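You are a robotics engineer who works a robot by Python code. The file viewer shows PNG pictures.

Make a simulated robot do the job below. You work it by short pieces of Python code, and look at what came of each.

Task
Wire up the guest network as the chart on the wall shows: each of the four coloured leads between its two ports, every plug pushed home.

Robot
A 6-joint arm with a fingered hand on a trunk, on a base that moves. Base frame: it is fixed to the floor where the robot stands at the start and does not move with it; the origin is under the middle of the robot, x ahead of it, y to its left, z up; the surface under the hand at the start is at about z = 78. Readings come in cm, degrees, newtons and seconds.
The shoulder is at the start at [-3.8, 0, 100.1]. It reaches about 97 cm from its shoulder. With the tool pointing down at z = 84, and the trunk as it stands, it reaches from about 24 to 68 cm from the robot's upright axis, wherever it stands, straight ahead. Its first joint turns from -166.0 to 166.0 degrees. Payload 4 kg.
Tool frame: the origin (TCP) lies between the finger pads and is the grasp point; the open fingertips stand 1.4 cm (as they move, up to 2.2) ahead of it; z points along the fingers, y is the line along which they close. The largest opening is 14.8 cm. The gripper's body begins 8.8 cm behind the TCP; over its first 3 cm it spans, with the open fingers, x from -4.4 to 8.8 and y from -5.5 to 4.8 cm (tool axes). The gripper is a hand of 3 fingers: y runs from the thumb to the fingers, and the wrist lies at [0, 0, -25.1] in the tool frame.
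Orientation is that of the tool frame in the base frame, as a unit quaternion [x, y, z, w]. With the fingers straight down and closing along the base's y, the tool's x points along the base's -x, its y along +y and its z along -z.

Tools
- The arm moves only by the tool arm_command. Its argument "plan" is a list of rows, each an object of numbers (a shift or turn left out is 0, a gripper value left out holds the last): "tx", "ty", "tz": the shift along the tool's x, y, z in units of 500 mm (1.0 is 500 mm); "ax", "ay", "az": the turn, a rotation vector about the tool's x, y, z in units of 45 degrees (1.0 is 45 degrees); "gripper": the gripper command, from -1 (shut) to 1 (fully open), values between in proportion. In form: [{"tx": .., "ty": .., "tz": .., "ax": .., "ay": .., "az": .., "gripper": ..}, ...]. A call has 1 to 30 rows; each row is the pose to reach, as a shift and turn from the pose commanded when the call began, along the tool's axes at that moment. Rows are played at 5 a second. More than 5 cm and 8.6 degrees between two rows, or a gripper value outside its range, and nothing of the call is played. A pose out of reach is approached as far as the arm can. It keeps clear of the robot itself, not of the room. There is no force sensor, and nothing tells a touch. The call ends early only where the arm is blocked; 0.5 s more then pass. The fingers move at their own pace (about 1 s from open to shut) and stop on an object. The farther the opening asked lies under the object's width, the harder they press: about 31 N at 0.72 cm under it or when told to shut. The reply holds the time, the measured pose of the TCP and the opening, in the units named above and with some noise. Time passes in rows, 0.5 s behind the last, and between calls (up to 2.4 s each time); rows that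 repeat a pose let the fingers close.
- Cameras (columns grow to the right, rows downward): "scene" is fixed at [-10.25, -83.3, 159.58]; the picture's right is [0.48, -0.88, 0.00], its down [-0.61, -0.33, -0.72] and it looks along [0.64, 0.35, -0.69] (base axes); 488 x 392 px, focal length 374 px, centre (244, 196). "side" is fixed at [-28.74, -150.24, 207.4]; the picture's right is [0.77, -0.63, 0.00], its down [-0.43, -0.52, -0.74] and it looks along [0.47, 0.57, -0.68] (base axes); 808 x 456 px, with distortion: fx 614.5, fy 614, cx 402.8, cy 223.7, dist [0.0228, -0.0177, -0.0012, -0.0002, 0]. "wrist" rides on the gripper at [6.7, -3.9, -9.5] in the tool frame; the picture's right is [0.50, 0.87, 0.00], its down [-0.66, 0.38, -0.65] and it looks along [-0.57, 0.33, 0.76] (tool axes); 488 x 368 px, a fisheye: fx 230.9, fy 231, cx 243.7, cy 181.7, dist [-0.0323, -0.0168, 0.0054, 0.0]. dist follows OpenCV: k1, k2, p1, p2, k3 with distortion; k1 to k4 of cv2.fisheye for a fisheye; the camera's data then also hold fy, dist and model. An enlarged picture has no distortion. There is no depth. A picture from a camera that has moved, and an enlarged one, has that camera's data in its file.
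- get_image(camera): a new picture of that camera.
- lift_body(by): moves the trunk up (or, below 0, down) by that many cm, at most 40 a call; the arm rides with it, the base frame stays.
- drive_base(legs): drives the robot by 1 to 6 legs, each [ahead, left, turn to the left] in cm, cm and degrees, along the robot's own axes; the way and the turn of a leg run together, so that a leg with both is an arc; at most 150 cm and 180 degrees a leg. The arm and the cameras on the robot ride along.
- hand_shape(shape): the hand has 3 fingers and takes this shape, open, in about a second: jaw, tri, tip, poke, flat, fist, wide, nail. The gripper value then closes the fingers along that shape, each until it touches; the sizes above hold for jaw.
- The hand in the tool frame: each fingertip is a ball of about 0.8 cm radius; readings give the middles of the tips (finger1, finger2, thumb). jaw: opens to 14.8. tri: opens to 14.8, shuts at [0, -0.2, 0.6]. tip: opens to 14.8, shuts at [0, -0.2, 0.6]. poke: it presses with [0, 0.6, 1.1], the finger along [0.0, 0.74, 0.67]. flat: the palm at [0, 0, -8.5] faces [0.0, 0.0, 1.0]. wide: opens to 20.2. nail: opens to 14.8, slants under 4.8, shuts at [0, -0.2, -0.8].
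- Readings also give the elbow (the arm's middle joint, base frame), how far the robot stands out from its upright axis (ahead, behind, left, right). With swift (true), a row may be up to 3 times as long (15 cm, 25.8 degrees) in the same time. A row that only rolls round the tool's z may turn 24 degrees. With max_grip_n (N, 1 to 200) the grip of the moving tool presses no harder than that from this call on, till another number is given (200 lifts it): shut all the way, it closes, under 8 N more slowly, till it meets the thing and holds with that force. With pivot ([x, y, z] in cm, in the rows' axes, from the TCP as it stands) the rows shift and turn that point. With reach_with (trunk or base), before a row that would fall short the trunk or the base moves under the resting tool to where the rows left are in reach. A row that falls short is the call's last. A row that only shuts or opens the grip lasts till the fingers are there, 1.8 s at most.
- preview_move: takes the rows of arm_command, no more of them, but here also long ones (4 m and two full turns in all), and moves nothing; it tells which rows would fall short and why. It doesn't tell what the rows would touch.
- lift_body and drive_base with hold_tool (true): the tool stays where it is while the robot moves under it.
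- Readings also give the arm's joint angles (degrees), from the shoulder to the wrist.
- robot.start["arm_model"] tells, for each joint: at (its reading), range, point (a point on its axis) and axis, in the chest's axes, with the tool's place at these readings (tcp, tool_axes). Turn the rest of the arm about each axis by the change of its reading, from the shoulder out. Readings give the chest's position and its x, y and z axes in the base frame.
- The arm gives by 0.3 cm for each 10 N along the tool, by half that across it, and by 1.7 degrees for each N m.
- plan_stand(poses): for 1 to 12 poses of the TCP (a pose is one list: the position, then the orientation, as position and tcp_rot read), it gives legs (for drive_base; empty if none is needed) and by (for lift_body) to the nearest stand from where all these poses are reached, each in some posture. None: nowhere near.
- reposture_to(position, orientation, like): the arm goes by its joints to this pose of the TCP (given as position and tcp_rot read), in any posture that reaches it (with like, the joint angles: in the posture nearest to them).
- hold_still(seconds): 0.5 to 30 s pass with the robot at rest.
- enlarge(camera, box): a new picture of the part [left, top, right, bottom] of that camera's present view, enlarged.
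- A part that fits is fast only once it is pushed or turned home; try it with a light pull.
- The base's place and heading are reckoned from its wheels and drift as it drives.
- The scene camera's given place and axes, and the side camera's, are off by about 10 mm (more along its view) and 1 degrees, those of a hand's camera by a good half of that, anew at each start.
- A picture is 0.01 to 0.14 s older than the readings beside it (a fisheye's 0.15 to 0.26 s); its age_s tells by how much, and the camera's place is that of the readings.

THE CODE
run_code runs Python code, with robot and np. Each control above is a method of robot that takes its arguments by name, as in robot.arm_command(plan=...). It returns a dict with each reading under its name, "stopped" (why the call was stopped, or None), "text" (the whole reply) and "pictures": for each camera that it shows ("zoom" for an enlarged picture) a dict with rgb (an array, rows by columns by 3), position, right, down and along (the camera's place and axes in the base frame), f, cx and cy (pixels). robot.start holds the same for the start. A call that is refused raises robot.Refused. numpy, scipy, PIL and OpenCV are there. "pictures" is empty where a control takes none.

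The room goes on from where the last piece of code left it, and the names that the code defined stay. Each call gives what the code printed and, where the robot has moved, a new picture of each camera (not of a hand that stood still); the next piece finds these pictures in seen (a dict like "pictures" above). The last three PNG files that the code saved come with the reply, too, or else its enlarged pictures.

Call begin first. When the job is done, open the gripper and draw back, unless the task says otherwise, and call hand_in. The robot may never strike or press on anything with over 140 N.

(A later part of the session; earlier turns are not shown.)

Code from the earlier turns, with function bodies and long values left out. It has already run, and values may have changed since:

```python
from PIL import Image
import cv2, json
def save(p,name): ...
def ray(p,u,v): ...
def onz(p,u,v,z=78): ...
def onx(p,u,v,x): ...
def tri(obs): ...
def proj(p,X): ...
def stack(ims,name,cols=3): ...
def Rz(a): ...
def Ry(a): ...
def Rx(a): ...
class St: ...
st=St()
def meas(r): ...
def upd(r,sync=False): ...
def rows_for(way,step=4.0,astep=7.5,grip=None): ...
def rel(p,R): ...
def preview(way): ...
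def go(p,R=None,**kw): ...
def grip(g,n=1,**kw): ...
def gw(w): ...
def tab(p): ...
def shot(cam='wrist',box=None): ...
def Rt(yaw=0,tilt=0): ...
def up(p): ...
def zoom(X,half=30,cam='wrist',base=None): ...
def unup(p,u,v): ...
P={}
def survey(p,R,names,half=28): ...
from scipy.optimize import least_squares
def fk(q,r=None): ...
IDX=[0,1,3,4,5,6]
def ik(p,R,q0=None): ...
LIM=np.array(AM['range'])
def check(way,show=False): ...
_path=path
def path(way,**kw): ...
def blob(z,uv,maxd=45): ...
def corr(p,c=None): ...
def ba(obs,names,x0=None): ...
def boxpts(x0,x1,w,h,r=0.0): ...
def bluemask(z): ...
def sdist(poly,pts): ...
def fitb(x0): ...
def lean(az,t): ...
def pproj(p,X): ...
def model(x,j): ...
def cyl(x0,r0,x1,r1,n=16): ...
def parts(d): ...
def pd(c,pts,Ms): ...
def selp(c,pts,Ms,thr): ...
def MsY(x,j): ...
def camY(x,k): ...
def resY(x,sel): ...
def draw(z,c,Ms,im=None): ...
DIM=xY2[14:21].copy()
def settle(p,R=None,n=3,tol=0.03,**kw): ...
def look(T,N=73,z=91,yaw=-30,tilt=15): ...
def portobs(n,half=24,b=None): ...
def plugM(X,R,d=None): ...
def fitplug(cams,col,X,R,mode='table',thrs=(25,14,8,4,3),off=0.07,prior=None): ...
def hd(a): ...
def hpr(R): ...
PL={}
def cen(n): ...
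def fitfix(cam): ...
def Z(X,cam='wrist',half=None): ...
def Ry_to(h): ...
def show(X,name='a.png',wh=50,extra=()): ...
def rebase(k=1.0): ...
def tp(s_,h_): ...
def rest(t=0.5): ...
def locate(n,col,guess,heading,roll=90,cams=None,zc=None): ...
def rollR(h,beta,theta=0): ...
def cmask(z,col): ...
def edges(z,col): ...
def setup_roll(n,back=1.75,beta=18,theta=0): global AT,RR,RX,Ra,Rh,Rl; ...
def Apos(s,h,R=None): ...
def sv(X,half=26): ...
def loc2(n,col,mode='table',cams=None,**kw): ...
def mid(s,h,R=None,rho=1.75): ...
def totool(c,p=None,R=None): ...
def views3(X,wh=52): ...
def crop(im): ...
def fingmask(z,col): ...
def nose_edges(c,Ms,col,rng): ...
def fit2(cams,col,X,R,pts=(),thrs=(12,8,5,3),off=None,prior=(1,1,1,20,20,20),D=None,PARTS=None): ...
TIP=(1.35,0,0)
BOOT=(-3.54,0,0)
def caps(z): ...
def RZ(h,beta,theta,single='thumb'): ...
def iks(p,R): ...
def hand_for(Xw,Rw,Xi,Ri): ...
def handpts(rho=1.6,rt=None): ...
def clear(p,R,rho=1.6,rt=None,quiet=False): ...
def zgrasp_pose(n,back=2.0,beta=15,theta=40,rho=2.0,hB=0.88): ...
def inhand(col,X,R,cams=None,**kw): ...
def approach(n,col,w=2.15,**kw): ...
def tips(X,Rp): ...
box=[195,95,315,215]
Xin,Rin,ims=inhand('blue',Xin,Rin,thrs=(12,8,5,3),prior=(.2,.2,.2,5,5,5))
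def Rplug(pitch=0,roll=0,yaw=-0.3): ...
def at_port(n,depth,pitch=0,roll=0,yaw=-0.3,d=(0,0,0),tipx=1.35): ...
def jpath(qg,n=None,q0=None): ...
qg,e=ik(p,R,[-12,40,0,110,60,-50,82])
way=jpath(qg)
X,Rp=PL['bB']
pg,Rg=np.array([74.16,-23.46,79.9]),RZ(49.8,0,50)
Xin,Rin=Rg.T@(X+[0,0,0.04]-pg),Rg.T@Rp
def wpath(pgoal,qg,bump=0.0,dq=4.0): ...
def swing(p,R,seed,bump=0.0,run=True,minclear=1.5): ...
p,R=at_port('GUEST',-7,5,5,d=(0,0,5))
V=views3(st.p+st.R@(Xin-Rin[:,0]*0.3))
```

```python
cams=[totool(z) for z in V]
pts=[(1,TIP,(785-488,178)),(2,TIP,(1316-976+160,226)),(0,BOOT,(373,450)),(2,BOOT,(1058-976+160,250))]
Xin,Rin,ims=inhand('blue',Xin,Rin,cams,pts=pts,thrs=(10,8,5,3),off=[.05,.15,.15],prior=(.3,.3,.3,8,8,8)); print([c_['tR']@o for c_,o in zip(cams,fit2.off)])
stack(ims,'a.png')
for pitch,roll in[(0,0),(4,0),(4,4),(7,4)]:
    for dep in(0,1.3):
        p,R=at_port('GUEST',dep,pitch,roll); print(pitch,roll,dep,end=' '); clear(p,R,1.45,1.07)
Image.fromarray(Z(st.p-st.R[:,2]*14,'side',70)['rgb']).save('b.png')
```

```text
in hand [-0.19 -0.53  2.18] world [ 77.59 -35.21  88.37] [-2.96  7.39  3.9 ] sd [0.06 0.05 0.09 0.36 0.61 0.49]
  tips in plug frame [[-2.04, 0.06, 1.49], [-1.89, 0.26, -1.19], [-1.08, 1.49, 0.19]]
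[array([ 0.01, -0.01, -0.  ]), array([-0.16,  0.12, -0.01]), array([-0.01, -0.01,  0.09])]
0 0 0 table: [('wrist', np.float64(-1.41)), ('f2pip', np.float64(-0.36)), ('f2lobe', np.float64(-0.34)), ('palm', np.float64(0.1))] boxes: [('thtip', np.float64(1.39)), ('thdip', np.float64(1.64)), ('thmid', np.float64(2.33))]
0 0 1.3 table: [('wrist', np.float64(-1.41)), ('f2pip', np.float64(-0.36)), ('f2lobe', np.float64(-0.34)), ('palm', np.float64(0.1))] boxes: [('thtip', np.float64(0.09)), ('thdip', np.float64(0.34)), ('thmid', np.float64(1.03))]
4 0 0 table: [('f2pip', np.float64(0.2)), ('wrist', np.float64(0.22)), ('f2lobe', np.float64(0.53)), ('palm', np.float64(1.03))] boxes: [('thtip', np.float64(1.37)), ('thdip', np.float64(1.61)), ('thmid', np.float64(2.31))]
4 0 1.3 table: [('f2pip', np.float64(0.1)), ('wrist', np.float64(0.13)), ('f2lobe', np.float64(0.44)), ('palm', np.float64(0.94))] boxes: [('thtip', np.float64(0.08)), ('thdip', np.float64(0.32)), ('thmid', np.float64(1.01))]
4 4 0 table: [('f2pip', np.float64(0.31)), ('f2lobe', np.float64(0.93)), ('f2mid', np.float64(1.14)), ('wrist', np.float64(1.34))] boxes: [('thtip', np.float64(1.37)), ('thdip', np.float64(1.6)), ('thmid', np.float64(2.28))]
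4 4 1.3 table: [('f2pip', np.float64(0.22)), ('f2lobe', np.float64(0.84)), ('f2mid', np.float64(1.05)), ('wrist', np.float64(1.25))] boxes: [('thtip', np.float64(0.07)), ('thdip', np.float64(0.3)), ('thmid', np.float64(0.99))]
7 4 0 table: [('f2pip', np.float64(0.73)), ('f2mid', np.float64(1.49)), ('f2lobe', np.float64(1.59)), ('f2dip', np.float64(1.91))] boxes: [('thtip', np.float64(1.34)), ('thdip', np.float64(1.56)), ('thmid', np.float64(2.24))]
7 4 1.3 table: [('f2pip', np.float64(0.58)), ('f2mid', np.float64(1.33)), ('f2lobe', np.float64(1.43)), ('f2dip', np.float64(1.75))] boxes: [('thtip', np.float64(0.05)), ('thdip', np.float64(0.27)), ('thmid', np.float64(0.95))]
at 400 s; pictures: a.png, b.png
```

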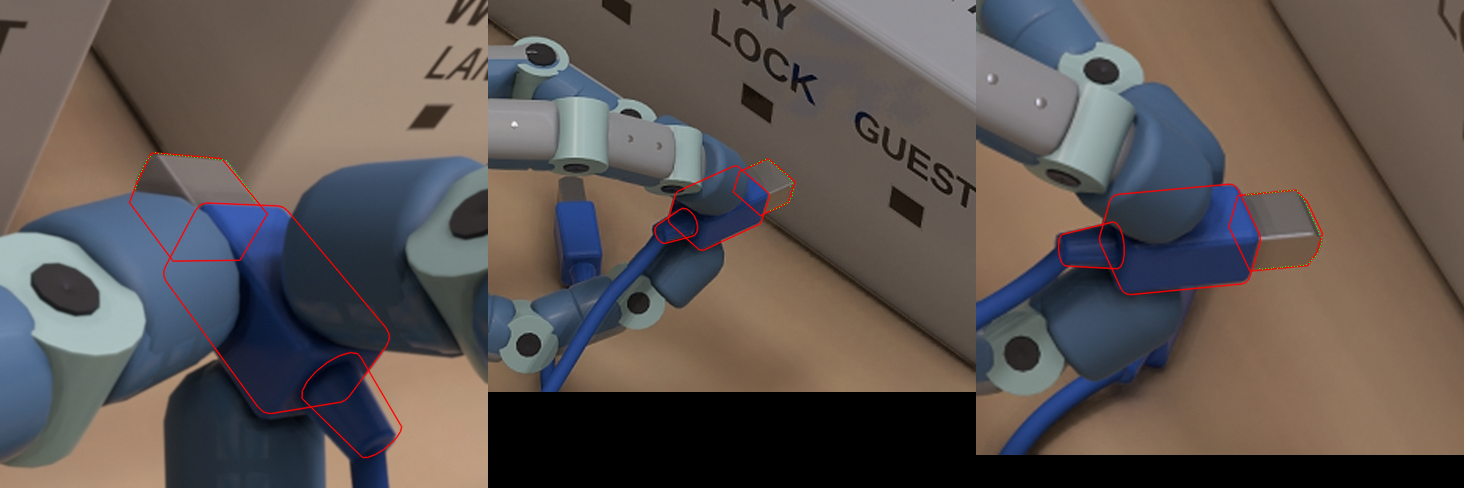

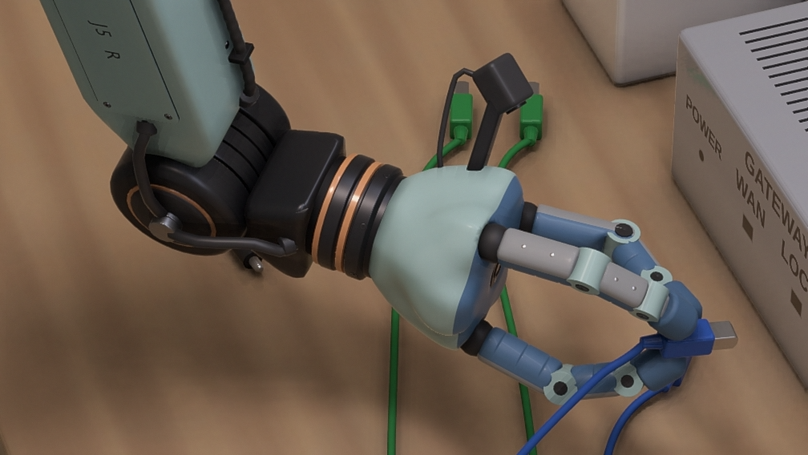

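```python
def pin(c,X,uv):
    """shift camera c so that X projects to uv"""
    o,d=ray(c,*uv); v=X-o; return v-d*(v@d)
def blob2(z,uv,maxd):
    b=blob(z,uv,maxd)
    return None if b is None else b[1]
PREF={}
def portref(names):
    ims=[]
    for n in names:
        for cam in('scene','side'):
            offs=[]
            for i in range(3):
                z=Z(P[n],cam,22+i*2); uv=blob2(z,proj(z,P[n])[0],22)
                if uv is not None: offs.append(pin(z,P[n],uv))
            if offs: PREF[n,cam]=np.mean(offs,0); print(n,cam,PREF[n,cam],len(offs),np.std(offs,0))
            else: print(n,cam,'not seen')
            im=z['rgb'].copy(); u,v=proj(z,P[n])[0] if uv is None else uv
            cv2.circle(im,(int(round(u)),int(round(v))),2,(255,0,0),-1); u,v=int(u),int(v); ims.append(im[max(0,v-80):v+80,max(0,u-80):u+80])
    return ims
ims=portref(list(P)); stack(ims,'b.png',8)
p,R=at_port('GUEST',0,7,4); Pn,rad,nm=handpts(1.45,1.07)
for k in('f2dip','f2pip','f2lobe','wrist'): print(k,Pn[nm.index(k)]@R.T+p)
p,R=at_port('GUEST',-2,7,4,d=(0,0,1.2)); go(p,R,step=1); rest()
V=views3(P['GUEST']-[1.5,0,-0.5]); stack([crop(z['rgb']) for z in V],'a.png')
```

```text
POWER scene [ 0.01 -0.13 -0.1 ] 3 [0.   0.   0.01]
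POWER side [-0.03 -0.01 -0.02] 3 [0. 0. 0.]
WAN scene [-0.   -0.08 -0.07] 3 [0.   0.   0.01]
WAN side [-0.02 -0.01 -0.02] 3 [0. 0. 0.]
LOCK scene [-0.01 -0.04 -0.04] 3 [0. 0. 0.]
LOCK side [-0.  0.  0.] 3 [0. 0. 0.]
GUEST scene [ 0.   -0.01 -0.  ] 3 [0. 0. 0.]
GUEST side [ 0.03 -0.01  0.01] 3 [0. 0. 0.]
FIBRE scene [ 0.17 -0.38 -0.35] 3 [0.01 0.   0.01]
FIBRE side [-0.   -0.04 -0.05] 3 [0. 0. 0.]
SUPPLY scene [ 0.13 -0.3  -0.22] 3 [0.   0.01 0.01]
SUPPLY side [ 0.06 -0.06 -0.04] 3 [0. 0. 0.]
WIFI scene [-0.05  0.09 -0.01] 3 [0. 0. 0.]
WIFI side [-0.1   0.07  0.01] 3 [0. 0. 0.]
HUB scene [-0.02  0.19  0.02] 3 [0.   0.01 0.  ]
HUB side [-0.08  0.16  0.06] 3 [0. 0. 0.]
f2dip [ 80.31 -34.61  81.06]
f2pip [ 77.41 -33.42  79.95]
f2lobe [ 73.06 -29.36  81.66]
wrist [ 62.67 -18.99  86.72]
at [ 80.46 -34.42  85.  ] err [ 0.15 -0.12  0.09] [0.1  0.11 0.02] w 1.4 j [-11.0, 40.7, 0.0, 111.6, 50.4, -73.1, 76.2]
rest [ 80.46 -34.41  84.99] fk [ 80.36 -34.31  84.85] cmd [ 80.3  -34.3   84.91]
at 403 s; pictures: scene, wrist, side, b.png, a.png
```

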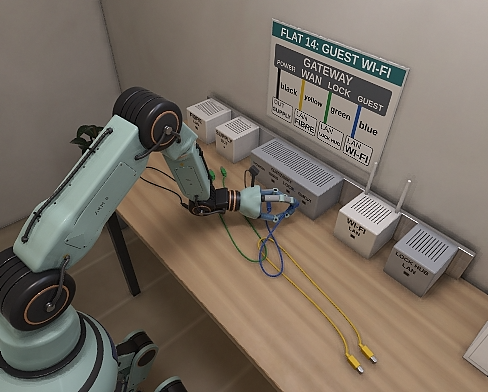

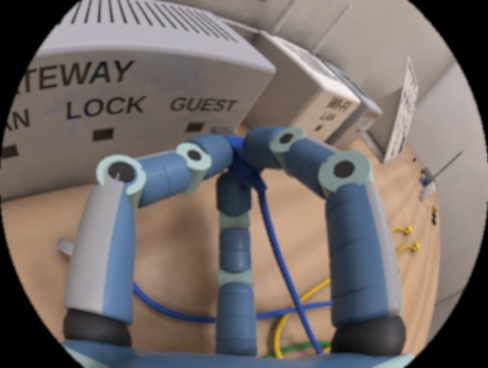

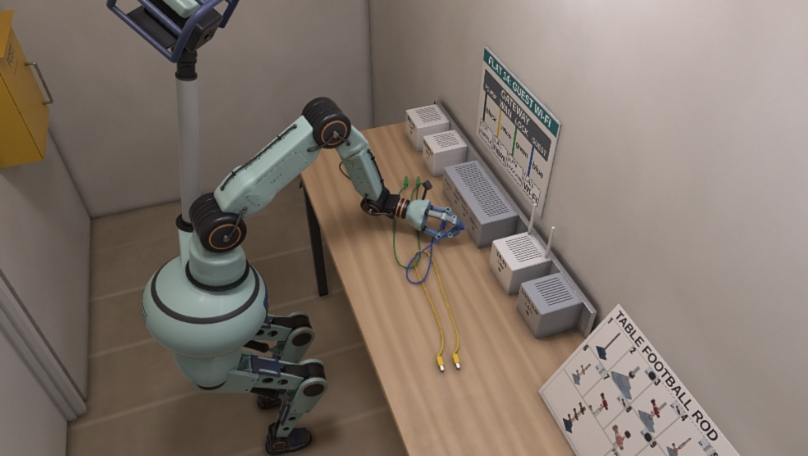

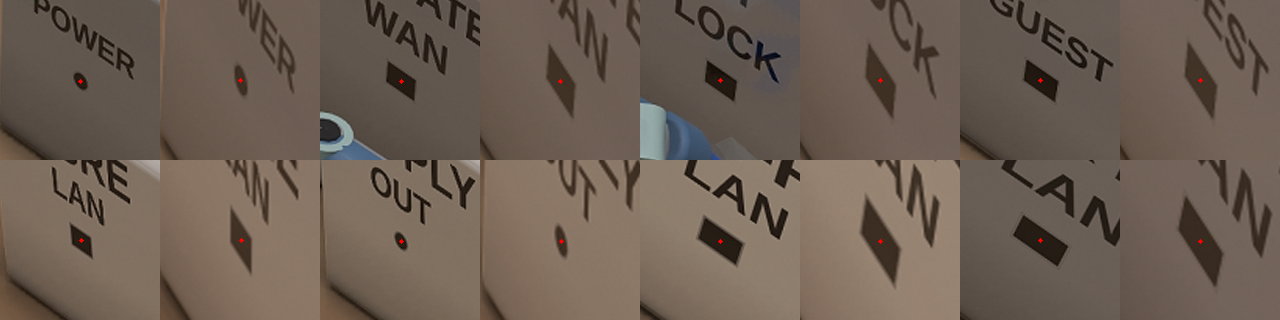

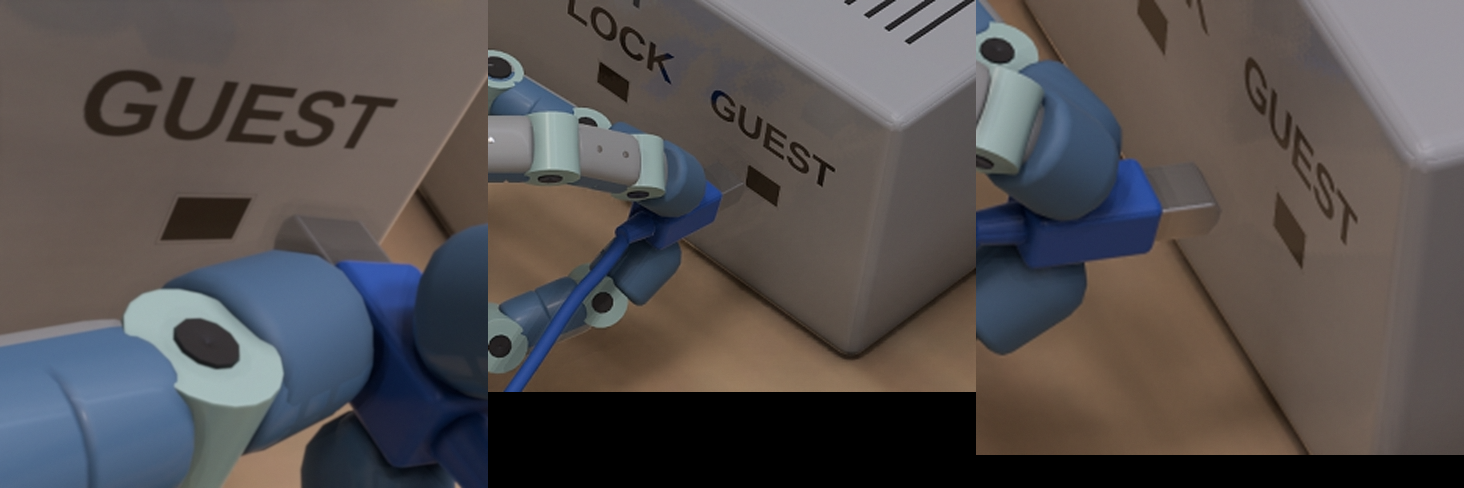

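```python
def measure(n,col,update=True,tipx=1.35,wref=None,use=(0,1,2),prior=(.2,.2,.2,3,3,3),thrs=(10,7,5,3),name='a.png'):
    global Xin,Rin
    Xw,Rw=st.p+st.R@Xin,st.R@Rin; tip=Xw+Rw[:,0]*tipx
    ctr=(tip+P[n])/2-Rw[:,0]*1.0
    V=[Z(ctr,'wrist',55),Z(ctr,'scene',24),Z(ctr,'side',26)]; off=[]
    for z in V:
        if z['cam']=='wrist':
            got=False
            for m in([n] if wref is None else wref):
                zz=z if m==n else Z(P[m],'wrist',40); b=blob(zz,proj(zz,P[m])[0],45)
                if b is None: continue
                w_,h_=(0.65,0.65) if m in('POWER','SUPPLY') else (1.31,0.89)
                q=proj(zz,P[m]+np.array([[0,a*w_/2,c*h_/2] for a,c in((1,1),(1,-1),(-1,-1),(-1,1))])); A=cv2.contourArea(q.astype(np.float32))*(np.pi/4 if w_<1 else 1)
                if 0.9<b[2]/A<1.15: o=pin(zz,P[m],b[1]); z['position']=z['position']+o; got=True; print('wrist pinned on',m,o); break
            off.append(0.025 if got else 0.12)
        else: z['position']=z['position']+PREF[n,z['cam']]; off.append(0.02)
    Xo,Ro,ims=fit2([V[k] for k in use],col,Xw,Rw,thrs=thrs,off=[off[k] for k in use],prior=prior)
    tip=Xo+Ro[:,0]*tipx; e=tip-P[n]
    print('tip-port',e,'hpr',hpr(Ro),'sd',fit2.sd,'moved',tip-(Xw+Rw[:,0]*tipx),'off',np.abs(fit2.off).max().round(2))
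    if update: Xin,Rin=st.R.T@(Xo-st.p),st.R.T@Ro
    stack(ims,name); measure.ims=ims; measure.V=V; measure.pose=(Xo,Ro)
    return e,Ro
def steer(n,e,Ro,depth,pitch,roll,yaw=-0.3,tipx=1.35,d=(0,0,0),step=0.4,**kw):
    """move by command increments so that the tip comes to depth on the plug's line through the port"""
    Rw=Rplug(pitch,roll,yaw); tgt=Rw[:,0]*depth+np.array(d,float); dR=Rw@Ro.T
    tip_rel=st.cR@(Xin+Rin[:,0]*tipx)
    p=st.cp+tip_rel+(tgt-e)-dR@tip_rel
    return go(p,dR@st.cR,step=step,astep=2,**kw)
e,Ro=measure('GUEST','blue')
steer('GUEST',e,Ro,-1.1,7,3); rest()
e,Ro=measure('GUEST','blue',wref=['GUEST','LOCK'])
```

```text
wrist pinned on GUEST [ 0.03 -0.04  0.07]
tip-port [-1.79 -0.18  1.55] hpr [-1.66  6.6   2.  ] sd [0.03 0.02 0.03 0.76 0.24 0.25] moved [ 0.04 -0.08  0.03] off 0.06
at [ 81.08 -34.09  83.46] err [ 0.09  0.11 -0.07] [0.1  0.33 0.21] w 1.4 j [-10.5, 42.4, 0.0, 110.4, 48.7, -72.0, 77.3]
rest [ 81.06 -34.1   83.45] fk [ 81.05 -34.13  83.47] cmd [ 80.99 -34.2   83.53]
wrist pinned on GUEST [ 0.02 -0.07  0.08]
tip-port [-1.12  0.07  0.02] hpr [-0.75  7.84  2.49] sd [0.03 0.02 0.03 0.83 0.34 0.38] moved [ 0.06 -0.13  0.06] off 0.02
at 404 s; pictures: scene, wrist, side, a.png
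```

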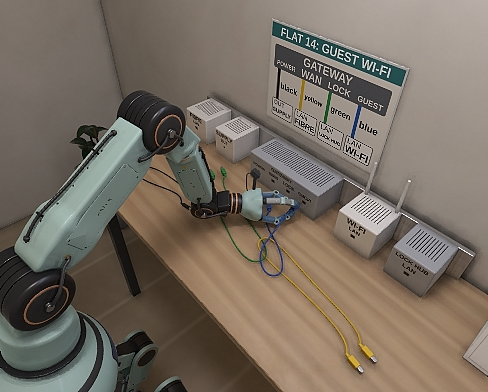

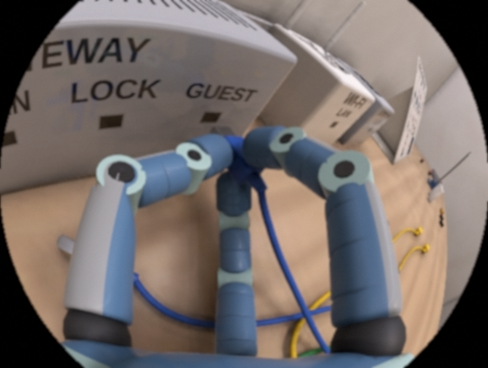

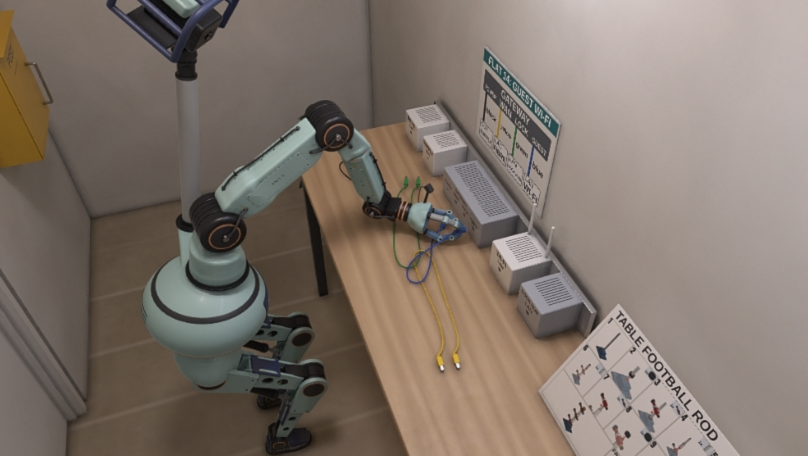

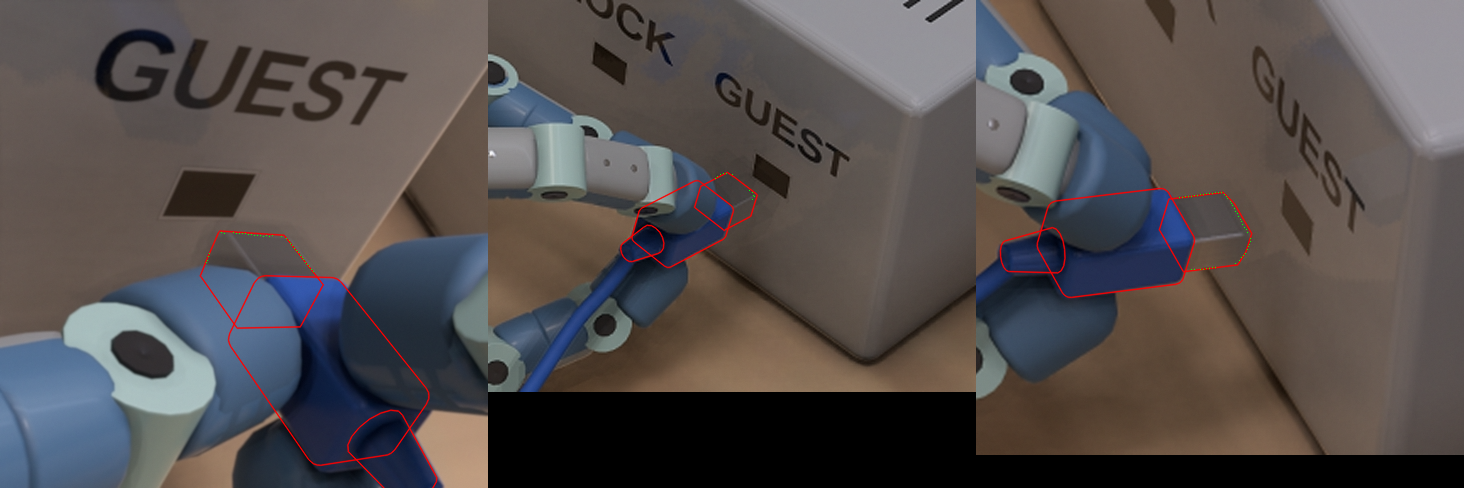

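```python
steer('GUEST',e,Ro,-0.15,6,2,d=(0,0,0.02)); rest()
e,Ro=measure('GUEST','blue',wref=['LOCK']); clear(st.p,st.R,1.45,1.07); print(st.r['fingertips'])
```

```text
at [ 82.02 -34.26  83.45] err [0.09 0.04 0.02] [0.17 0.33 0.03] w 1.4 j [-10.1, 43.9, 0.0, 108.5, 47.4, -73.2, 78.1]
rest [ 82.01 -34.26  83.44] fk [ 82.06 -34.3   83.42] cmd [ 81.93 -34.3   83.43]
wrist pinned on LOCK [ 0.15 -0.09  0.17]
tip-port [-0.12 -0.04  0.2 ] hpr [-1.59  5.6   2.17] sd [0.02 0.02 0.03 0.68 0.27 0.29] moved [0.02 0.01 0.06] off 0.01
table: [('f2pip', np.float64(0.61)), ('f2mid', np.float64(1.39)), ('f2lobe', np.float64(1.4)), ('f2dip', np.float64(1.84))] boxes: [('thtip', np.float64(1.64)), ('thdip', np.float64(1.93)), ('f1tip', np.float64(2.59))]
[[1.34, 0.62, 0.54], [-1.34, 0.44, 0.51], [0.0, -1.07, 0.42]]
at 406 s; pictures: scene, wrist, side, a.png
```

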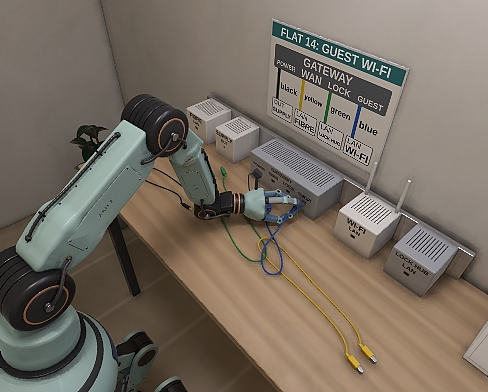

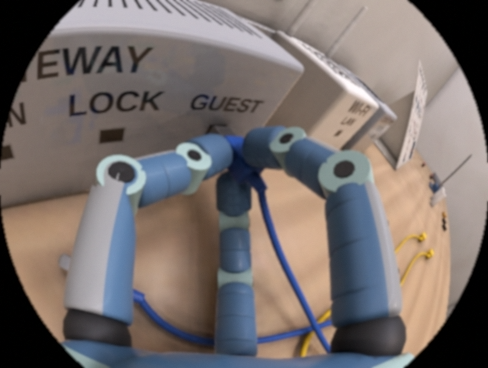

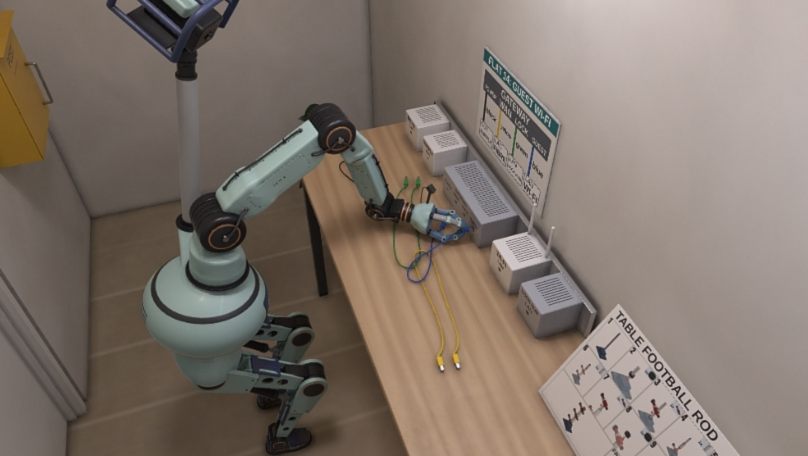

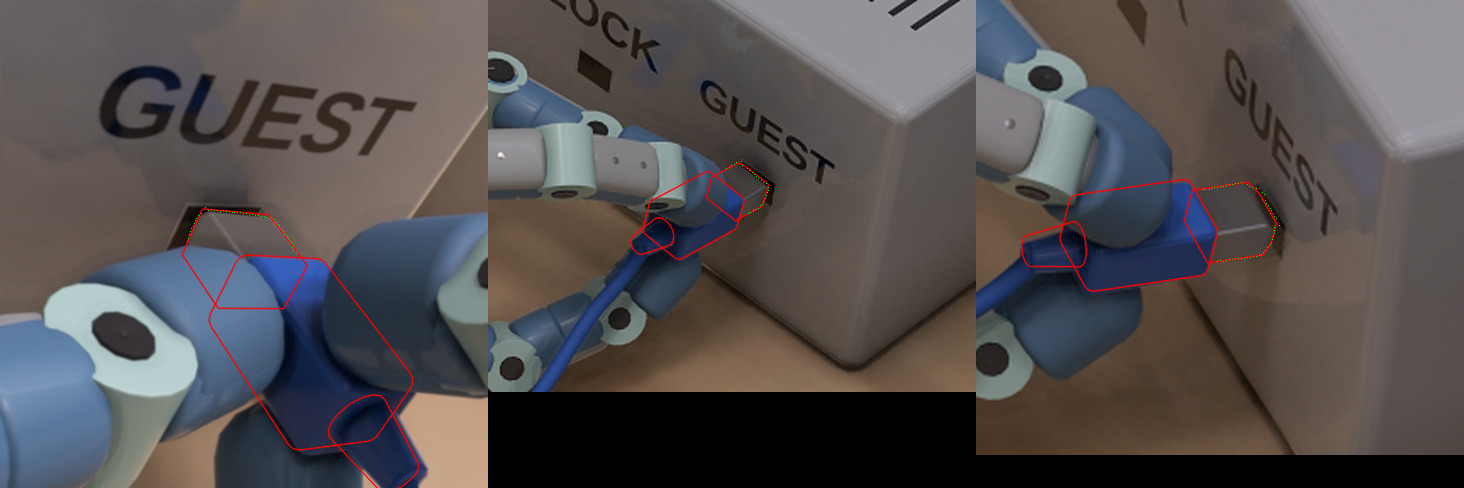

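```python
go(st.cp+[0,0.03,-0.14]); go(st.cp+[0.6,0,-0.04],step=0.15); rest()
print(st.r['fingertips'])
V=views3(P['GUEST']-[1.2,0,0],55); stack([crop(z['rgb']) for z in V],'b.png')
e,Ro=measure('GUEST','blue',wref=['LOCK'],update=False)
```

```text
at [ 82.11 -34.22  83.36] err [0.18 0.05 0.07] [ 0.07  0.26 -0.  ] w 1.4 j [-10.0, 44.0, 0.0, 108.5, 47.3, -73.2, 78.1]
at [ 82.38 -34.25  83.16] err [-0.15  0.02 -0.09] [ 0.08  0.35 -0.03] w 1.4 j [-10.0, 44.5, 0.0, 107.4, 47.5, -72.8, 77.7]
rest [ 82.39 -34.24  83.19] fk [ 82.53 -34.18  83.18] cmd [ 82.53 -34.27  83.25]
[[1.24, 0.63, 0.52], [-1.34, 0.44, 0.51], [0.0, -1.07, 0.42]]
wrist pinned on LOCK [ 0.08 -0.18  0.13]
tip-port [ 0.2  -0.03 -0.03] hpr [0.89 8.81 3.73] sd [0.02 0.02 0.02 0.74 0.33 0.44] moved [-0.05  0.01  0.03] off 0.01
at 408 s; pictures: scene, wrist, side, b.png, a.png
```

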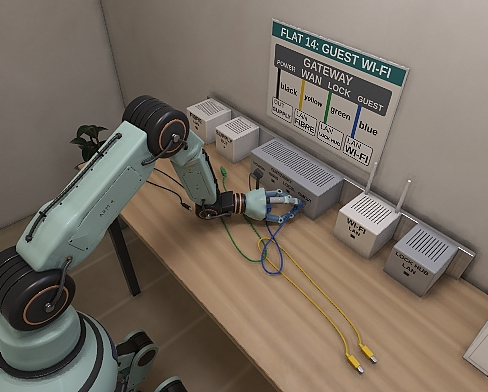

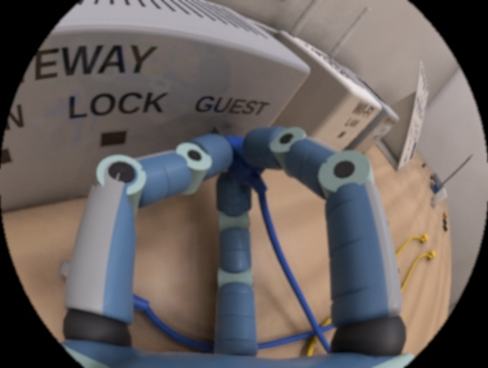

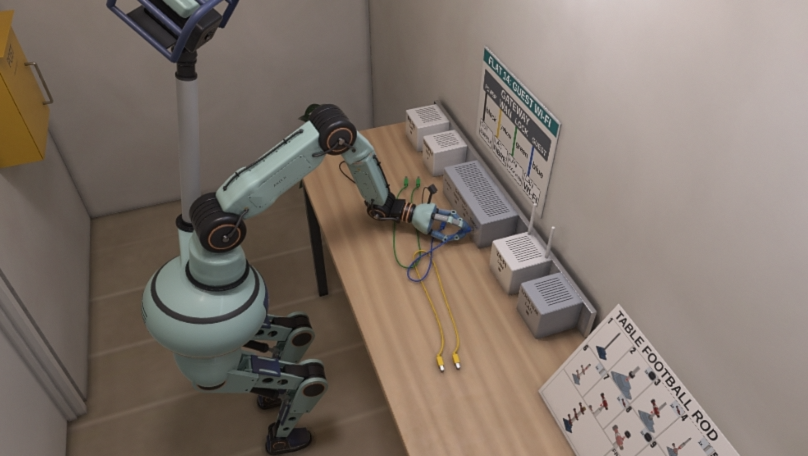

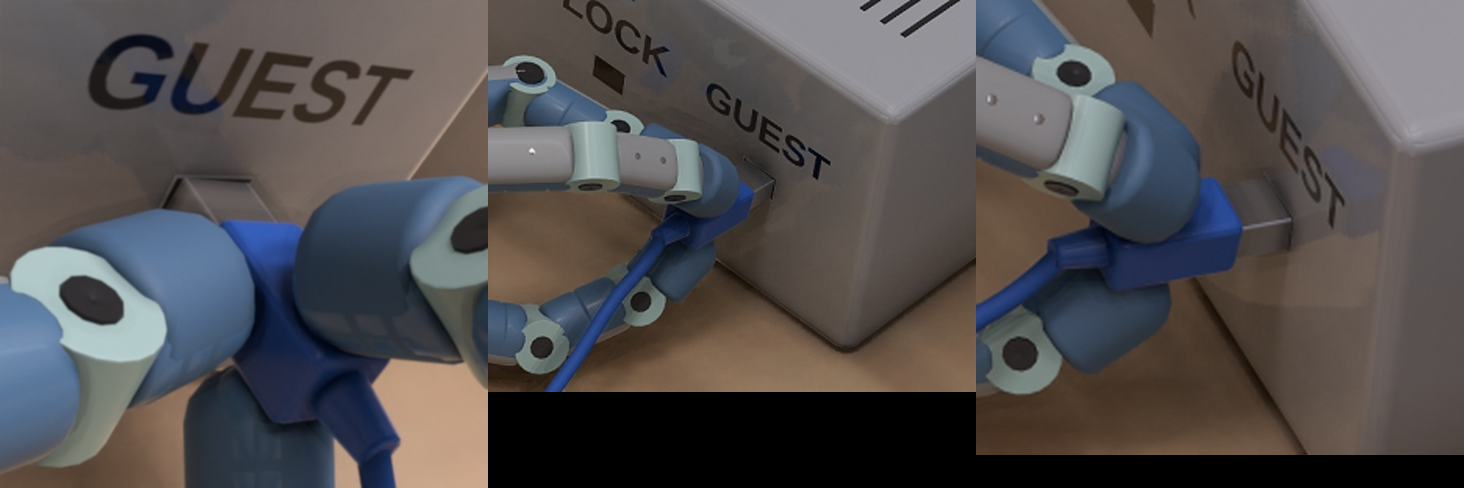

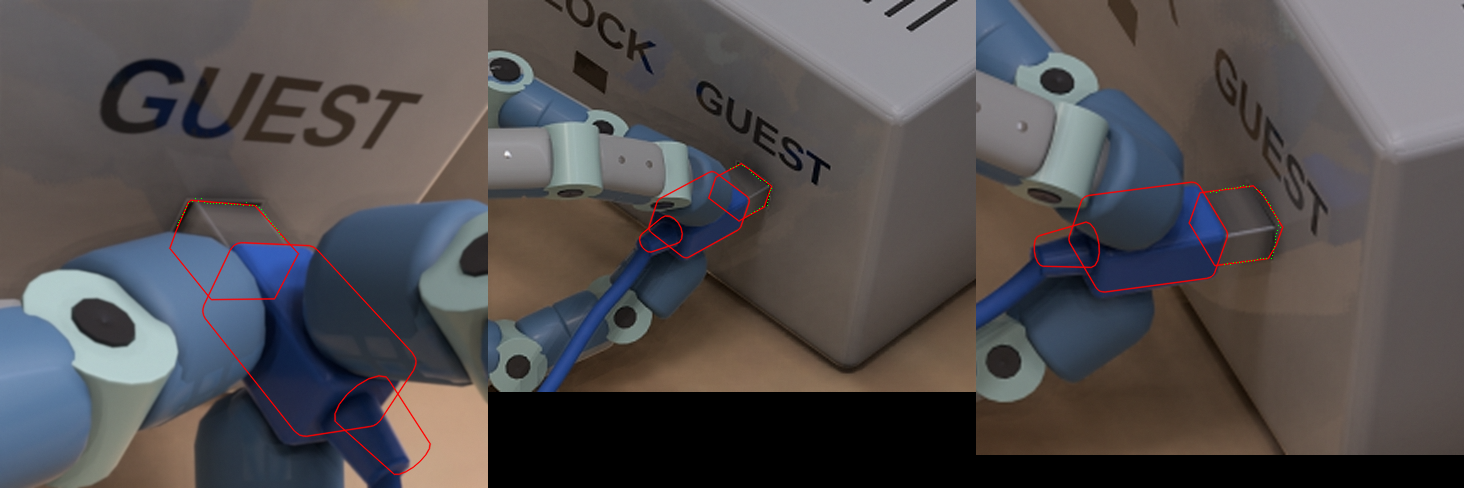

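```python
def turn_about(pt,dyaw=0,dpitch=0,droll=0,shift=(0,0,0),**kw):
    dR=Rz(dyaw)@Ry(dpitch)@Rx(droll); pt=np.array(pt,float)+(st.cp-st.p)*0
    kw.setdefault('step',0.15); kw.setdefault('astep',1)
    return go(pt+dR@(st.cp-pt)+np.array(shift,float),dR@st.cR,**kw)
def seat(n,col,name='a.png',guess=None,use=(1,2)):
    """pose of a plug whose nose is in the port, from the body outline only"""
    V=[Z(P[n]-[1.2,0,0],'wrist',55),Z(P[n]-[1.2,0,0],'scene',22),Z(P[n]-[1.2,0,0],'side',24)]
    for z in V[1:]: z['position']=z['position']+PREF[n,z['cam']]
    cams=[V[k] for k in use]; E=[edges(c_,col) for c_ in cams]; base=parts(DIM) if col!='black' else BLK
    def pose(x):
        Rw=Rplug(x[1],x[2],x[3]); return P[n]+[0,x[4],x[5]]-Rw[:,0]*x[0],Rw
    def MM(x): X_,R_=pose(x); return [m@R_.T+X_ for m in base]
    best=None
    for g in(np.arange(0,1.3,0.1) if guess is None else [guess]):
        x=np.array([g,2,0,0,0,0.]); sc=sum(np.sum(np.exp(-(pd(c_,E_,MM(x))/3)**2)) for c_,E_ in zip(cams,E))
        if best is None or sc>best[0]: best=(sc,x)
    x=best[1]
    for thr in(9,6,4,3):
        sel=[E_[selp(c_,E_,MM(x),thr)] for c_,E_ in zip(cams,E)]
        x=least_squares(lambda x:np.r_[np.concatenate([pd(c_,s_,MM(x)) for c_,s_ in zip(cams,sel)])*0.3,x[1:4]/6,x[4:]/0.02],x,loss='soft_l1').x
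    print(n,'gap body-face %.2f pitch %.1f roll %.1f yaw %.1f'%tuple(x[:4]),x[4:])
    ims=[V[0]['rgb']]+[crop(draw(z,z,MM(x)[:2])) for z in V[1:]]
    if name: stack(ims,name)
    seat.ims=ims; seat.raw=[crop(z['rgb']) for z in V]; return x
turn_about(P['GUEST'],0,-2,-3); x=seat('GUEST','blue'); clear(st.p,st.R,1.45,1.07); ims=list(seat.raw)
go(st.cp+[0.5,0,-0.03],step=0.12); print(st.r['fingertips']); x=seat('GUEST','blue'); stack(ims+seat.ims,'a.png')
```

```text
at [ 82.65 -34.37  83.07] err [ 0.13 -0.12 -0.02] [-0.03  0.2  -0.11] w 1.4 j [-10.0, 46.8, 0.0, 106.3, 46.6, -77.0, 77.5]
GUEST gap body-face 1.04 pitch 3.0 roll 1.0 yaw 2.4 [0.03 0.05]
table: [('f2pip', np.float64(0.04)), ('wrist', np.float64(0.36)), ('f2lobe', np.float64(0.46)), ('f2mid', np.float64(0.9))] boxes: [('thtip', np.float64(0.99)), ('thdip', np.float64(1.28)), ('f1tip', np.float64(1.99))]
at [ 83.01 -34.19  83.06] err [-0.01  0.06  0.  ] [-0.03  0.19  0.11] w 1.4 j [-10.0, 47.0, 0.0, 105.4, 46.7, -76.6, 77.0]
[[1.06, 0.46, 0.37], [-1.17, 0.58, 0.49], [0.0, -1.07, 0.42]]
GUEST gap body-face 0.87 pitch 3.0 roll 1.1 yaw -0.3 [0.02 0.09]
at 411 s; pictures: scene, wrist, side, a.png
```

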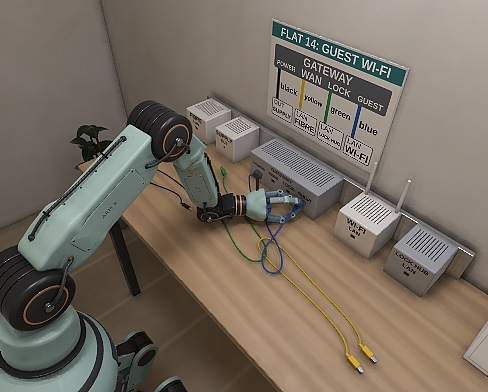

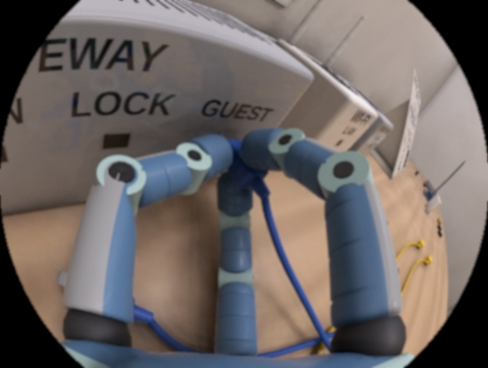

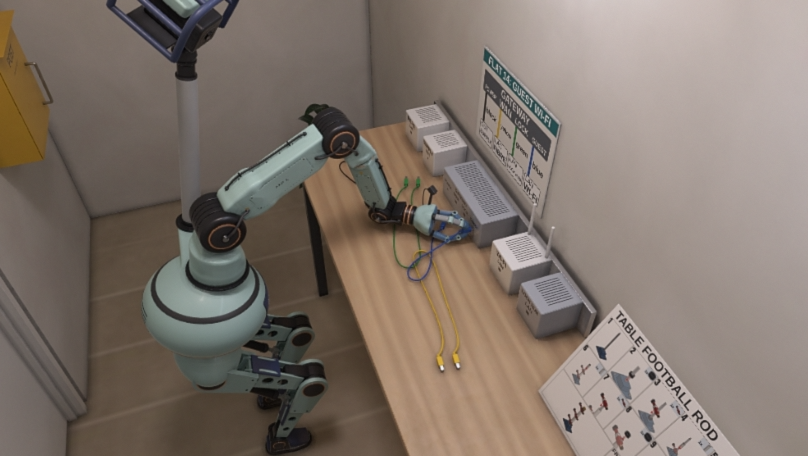

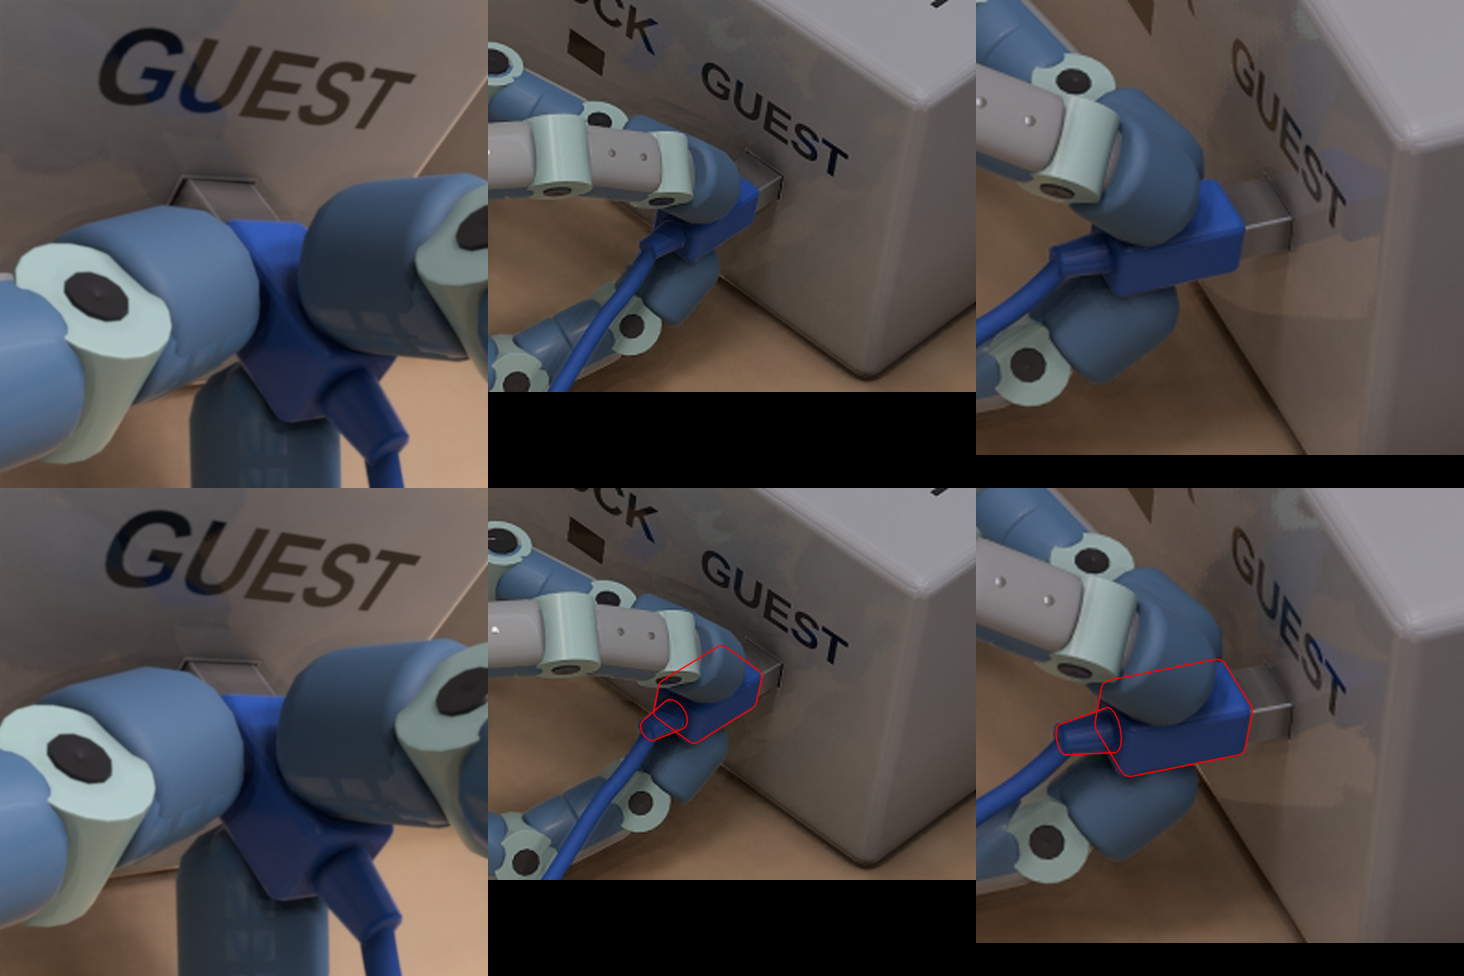

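```python
grip(-1,1,max_grip_n=7); x=seat('GUEST','blue'); ims=list(seat.raw)
for i in range(2):
    go(st.cp+[0.3,0,0],step=0.1); print(st.r['fingertips']); x=seat('GUEST','blue'); ims+=seat.raw
stack(ims,'a.png')
```

```text
grip 1.51 [[1.06, 0.46, 0.37], [-1.16, 0.42, 0.43], [0.02, -1.03, 0.32]] None
GUEST gap body-face 0.90 pitch 4.7 roll 1.8 yaw 1.3 [0.05 0.07]
at [ 83.19 -34.14  83.02] err [-0.14  0.11 -0.04] [-0.02  0.27 -0.07] w 1.32 j [-10.1, 47.2, 0.0, 104.9, 46.9, -76.3, 76.7]
[[1.06, 0.46, 0.37], [-1.09, 0.59, 0.43], [0.04, -0.84, 0.43]]
GUEST gap body-face 0.73 pitch -0.4 roll 5.6 yaw 1.4 [0.08 0.21]
at [ 83.37 -34.14  83.03] err [-0.26  0.11 -0.03] [-0.05  0.11 -0.22] w 1.31 j [-10.1, 47.5, 0.0, 104.3, 47.0, -76.2, 76.5]
[[1.06, 0.46, 0.37], [-1.23, 0.63, 0.38], [0.0, -0.86, 0.25]]
GUEST gap body-face 0.59 pitch -0.2 roll 4.2 yaw -0.2 [0.07 0.15]
at 413 s; pictures: scene, wrist, side, a.png
```

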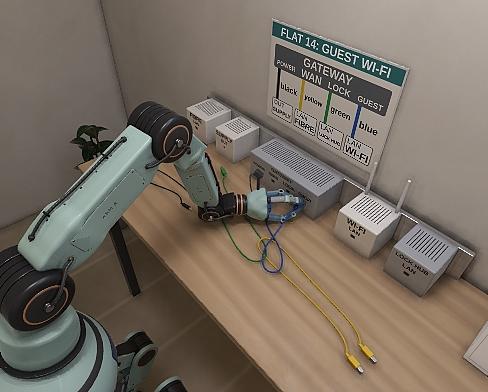

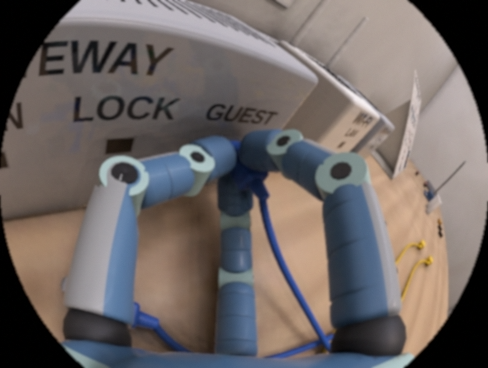

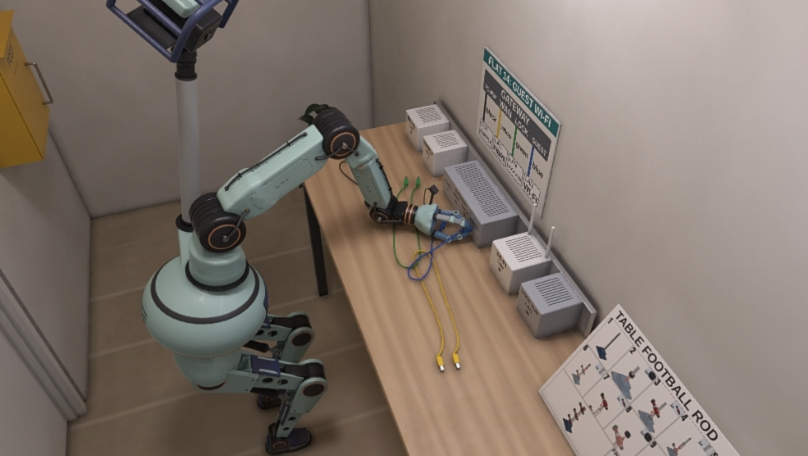

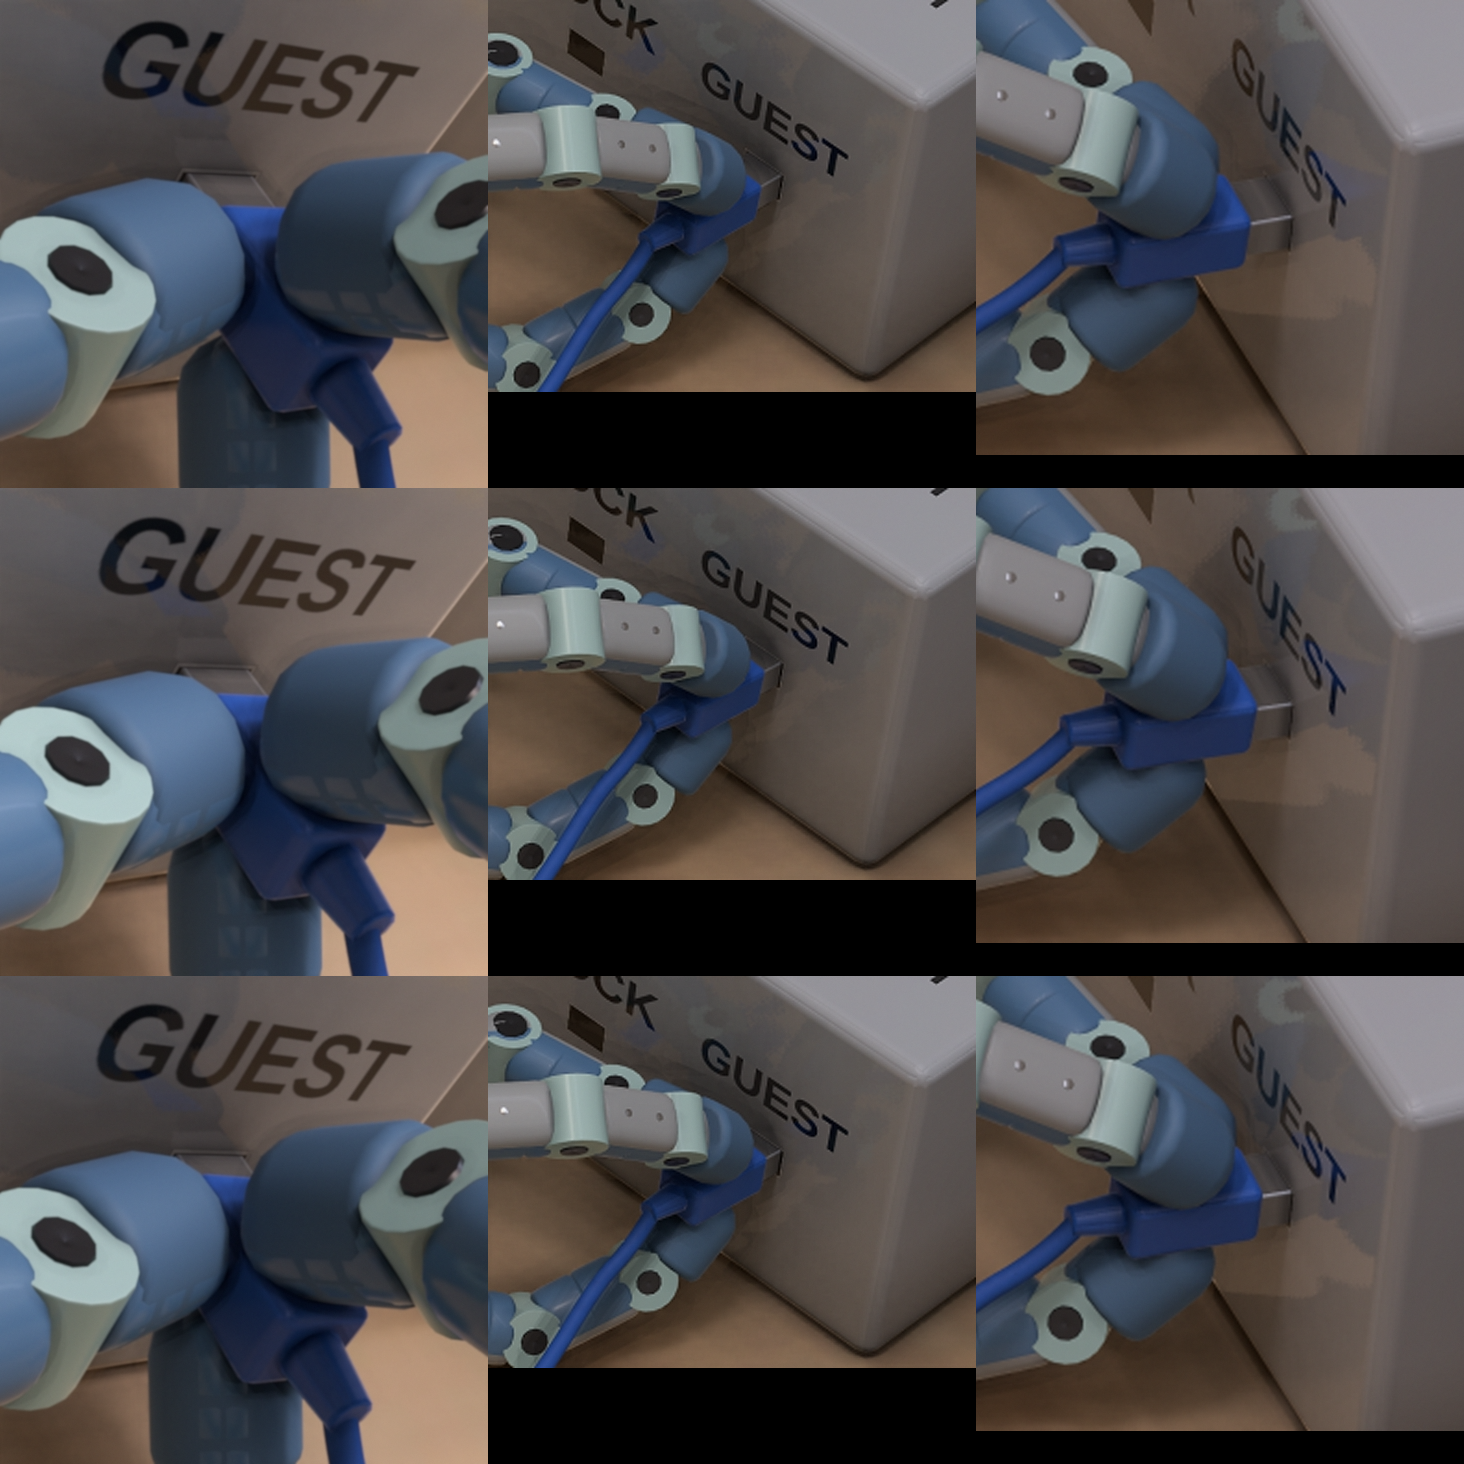

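```python
ims=[]
for i in range(3):
    go(st.cp+[0.3,0,0],step=0.1); print(st.r['fingertips']); x=seat('GUEST','blue'); ims+=seat.raw
    if st.cp[0]-st.p[0]>0.6: break
stack(ims,'a.png')
```

```text
at [ 83.63 -34.12  83.08] err [-0.29  0.13  0.02] [ 0.05  0.18 -0.18] w 1.36 j [-10.0, 47.5, 0.0, 104.0, 47.0, -75.9, 76.2]
[[1.04, 0.58, 0.38], [-1.21, 0.63, 0.57], [0.0, -0.86, 0.25]]
GUEST gap body-face 0.58 pitch -0.8 roll 0.6 yaw 2.3 [0.12 0.14]
at [ 83.87 -34.18  82.98] err [-0.36  0.07 -0.08] [ 0.06  0.26 -0.15] w 1.43 j [-10.0, 47.7, 0.0, 103.3, 47.1, -75.5, 75.9]
[[1.04, 0.58, 0.38], [-1.21, 0.63, 0.57], [0.0, -0.86, 0.25]]
GUEST gap body-face 0.61 pitch 1.6 roll -1.7 yaw 4.6 [0.15 0.08]
at [ 84.13 -34.1   83.06] err [-0.39  0.15  0.  ] [-0.04  0.2  -0.25] w 1.39 j [-10.0, 47.9, 0.0, 102.6, 47.2, -75.2, 75.6]
[[1.04, 0.6, 0.41], [-1.21, 0.63, 0.57], [0.05, -0.71, 0.21]]
GUEST gap body-face 0.58 pitch 5.4 roll -6.7 yaw -1.1 [ 0.04 -0.  ]
at 416 s; pictures: scene, wrist, side, a.png
```

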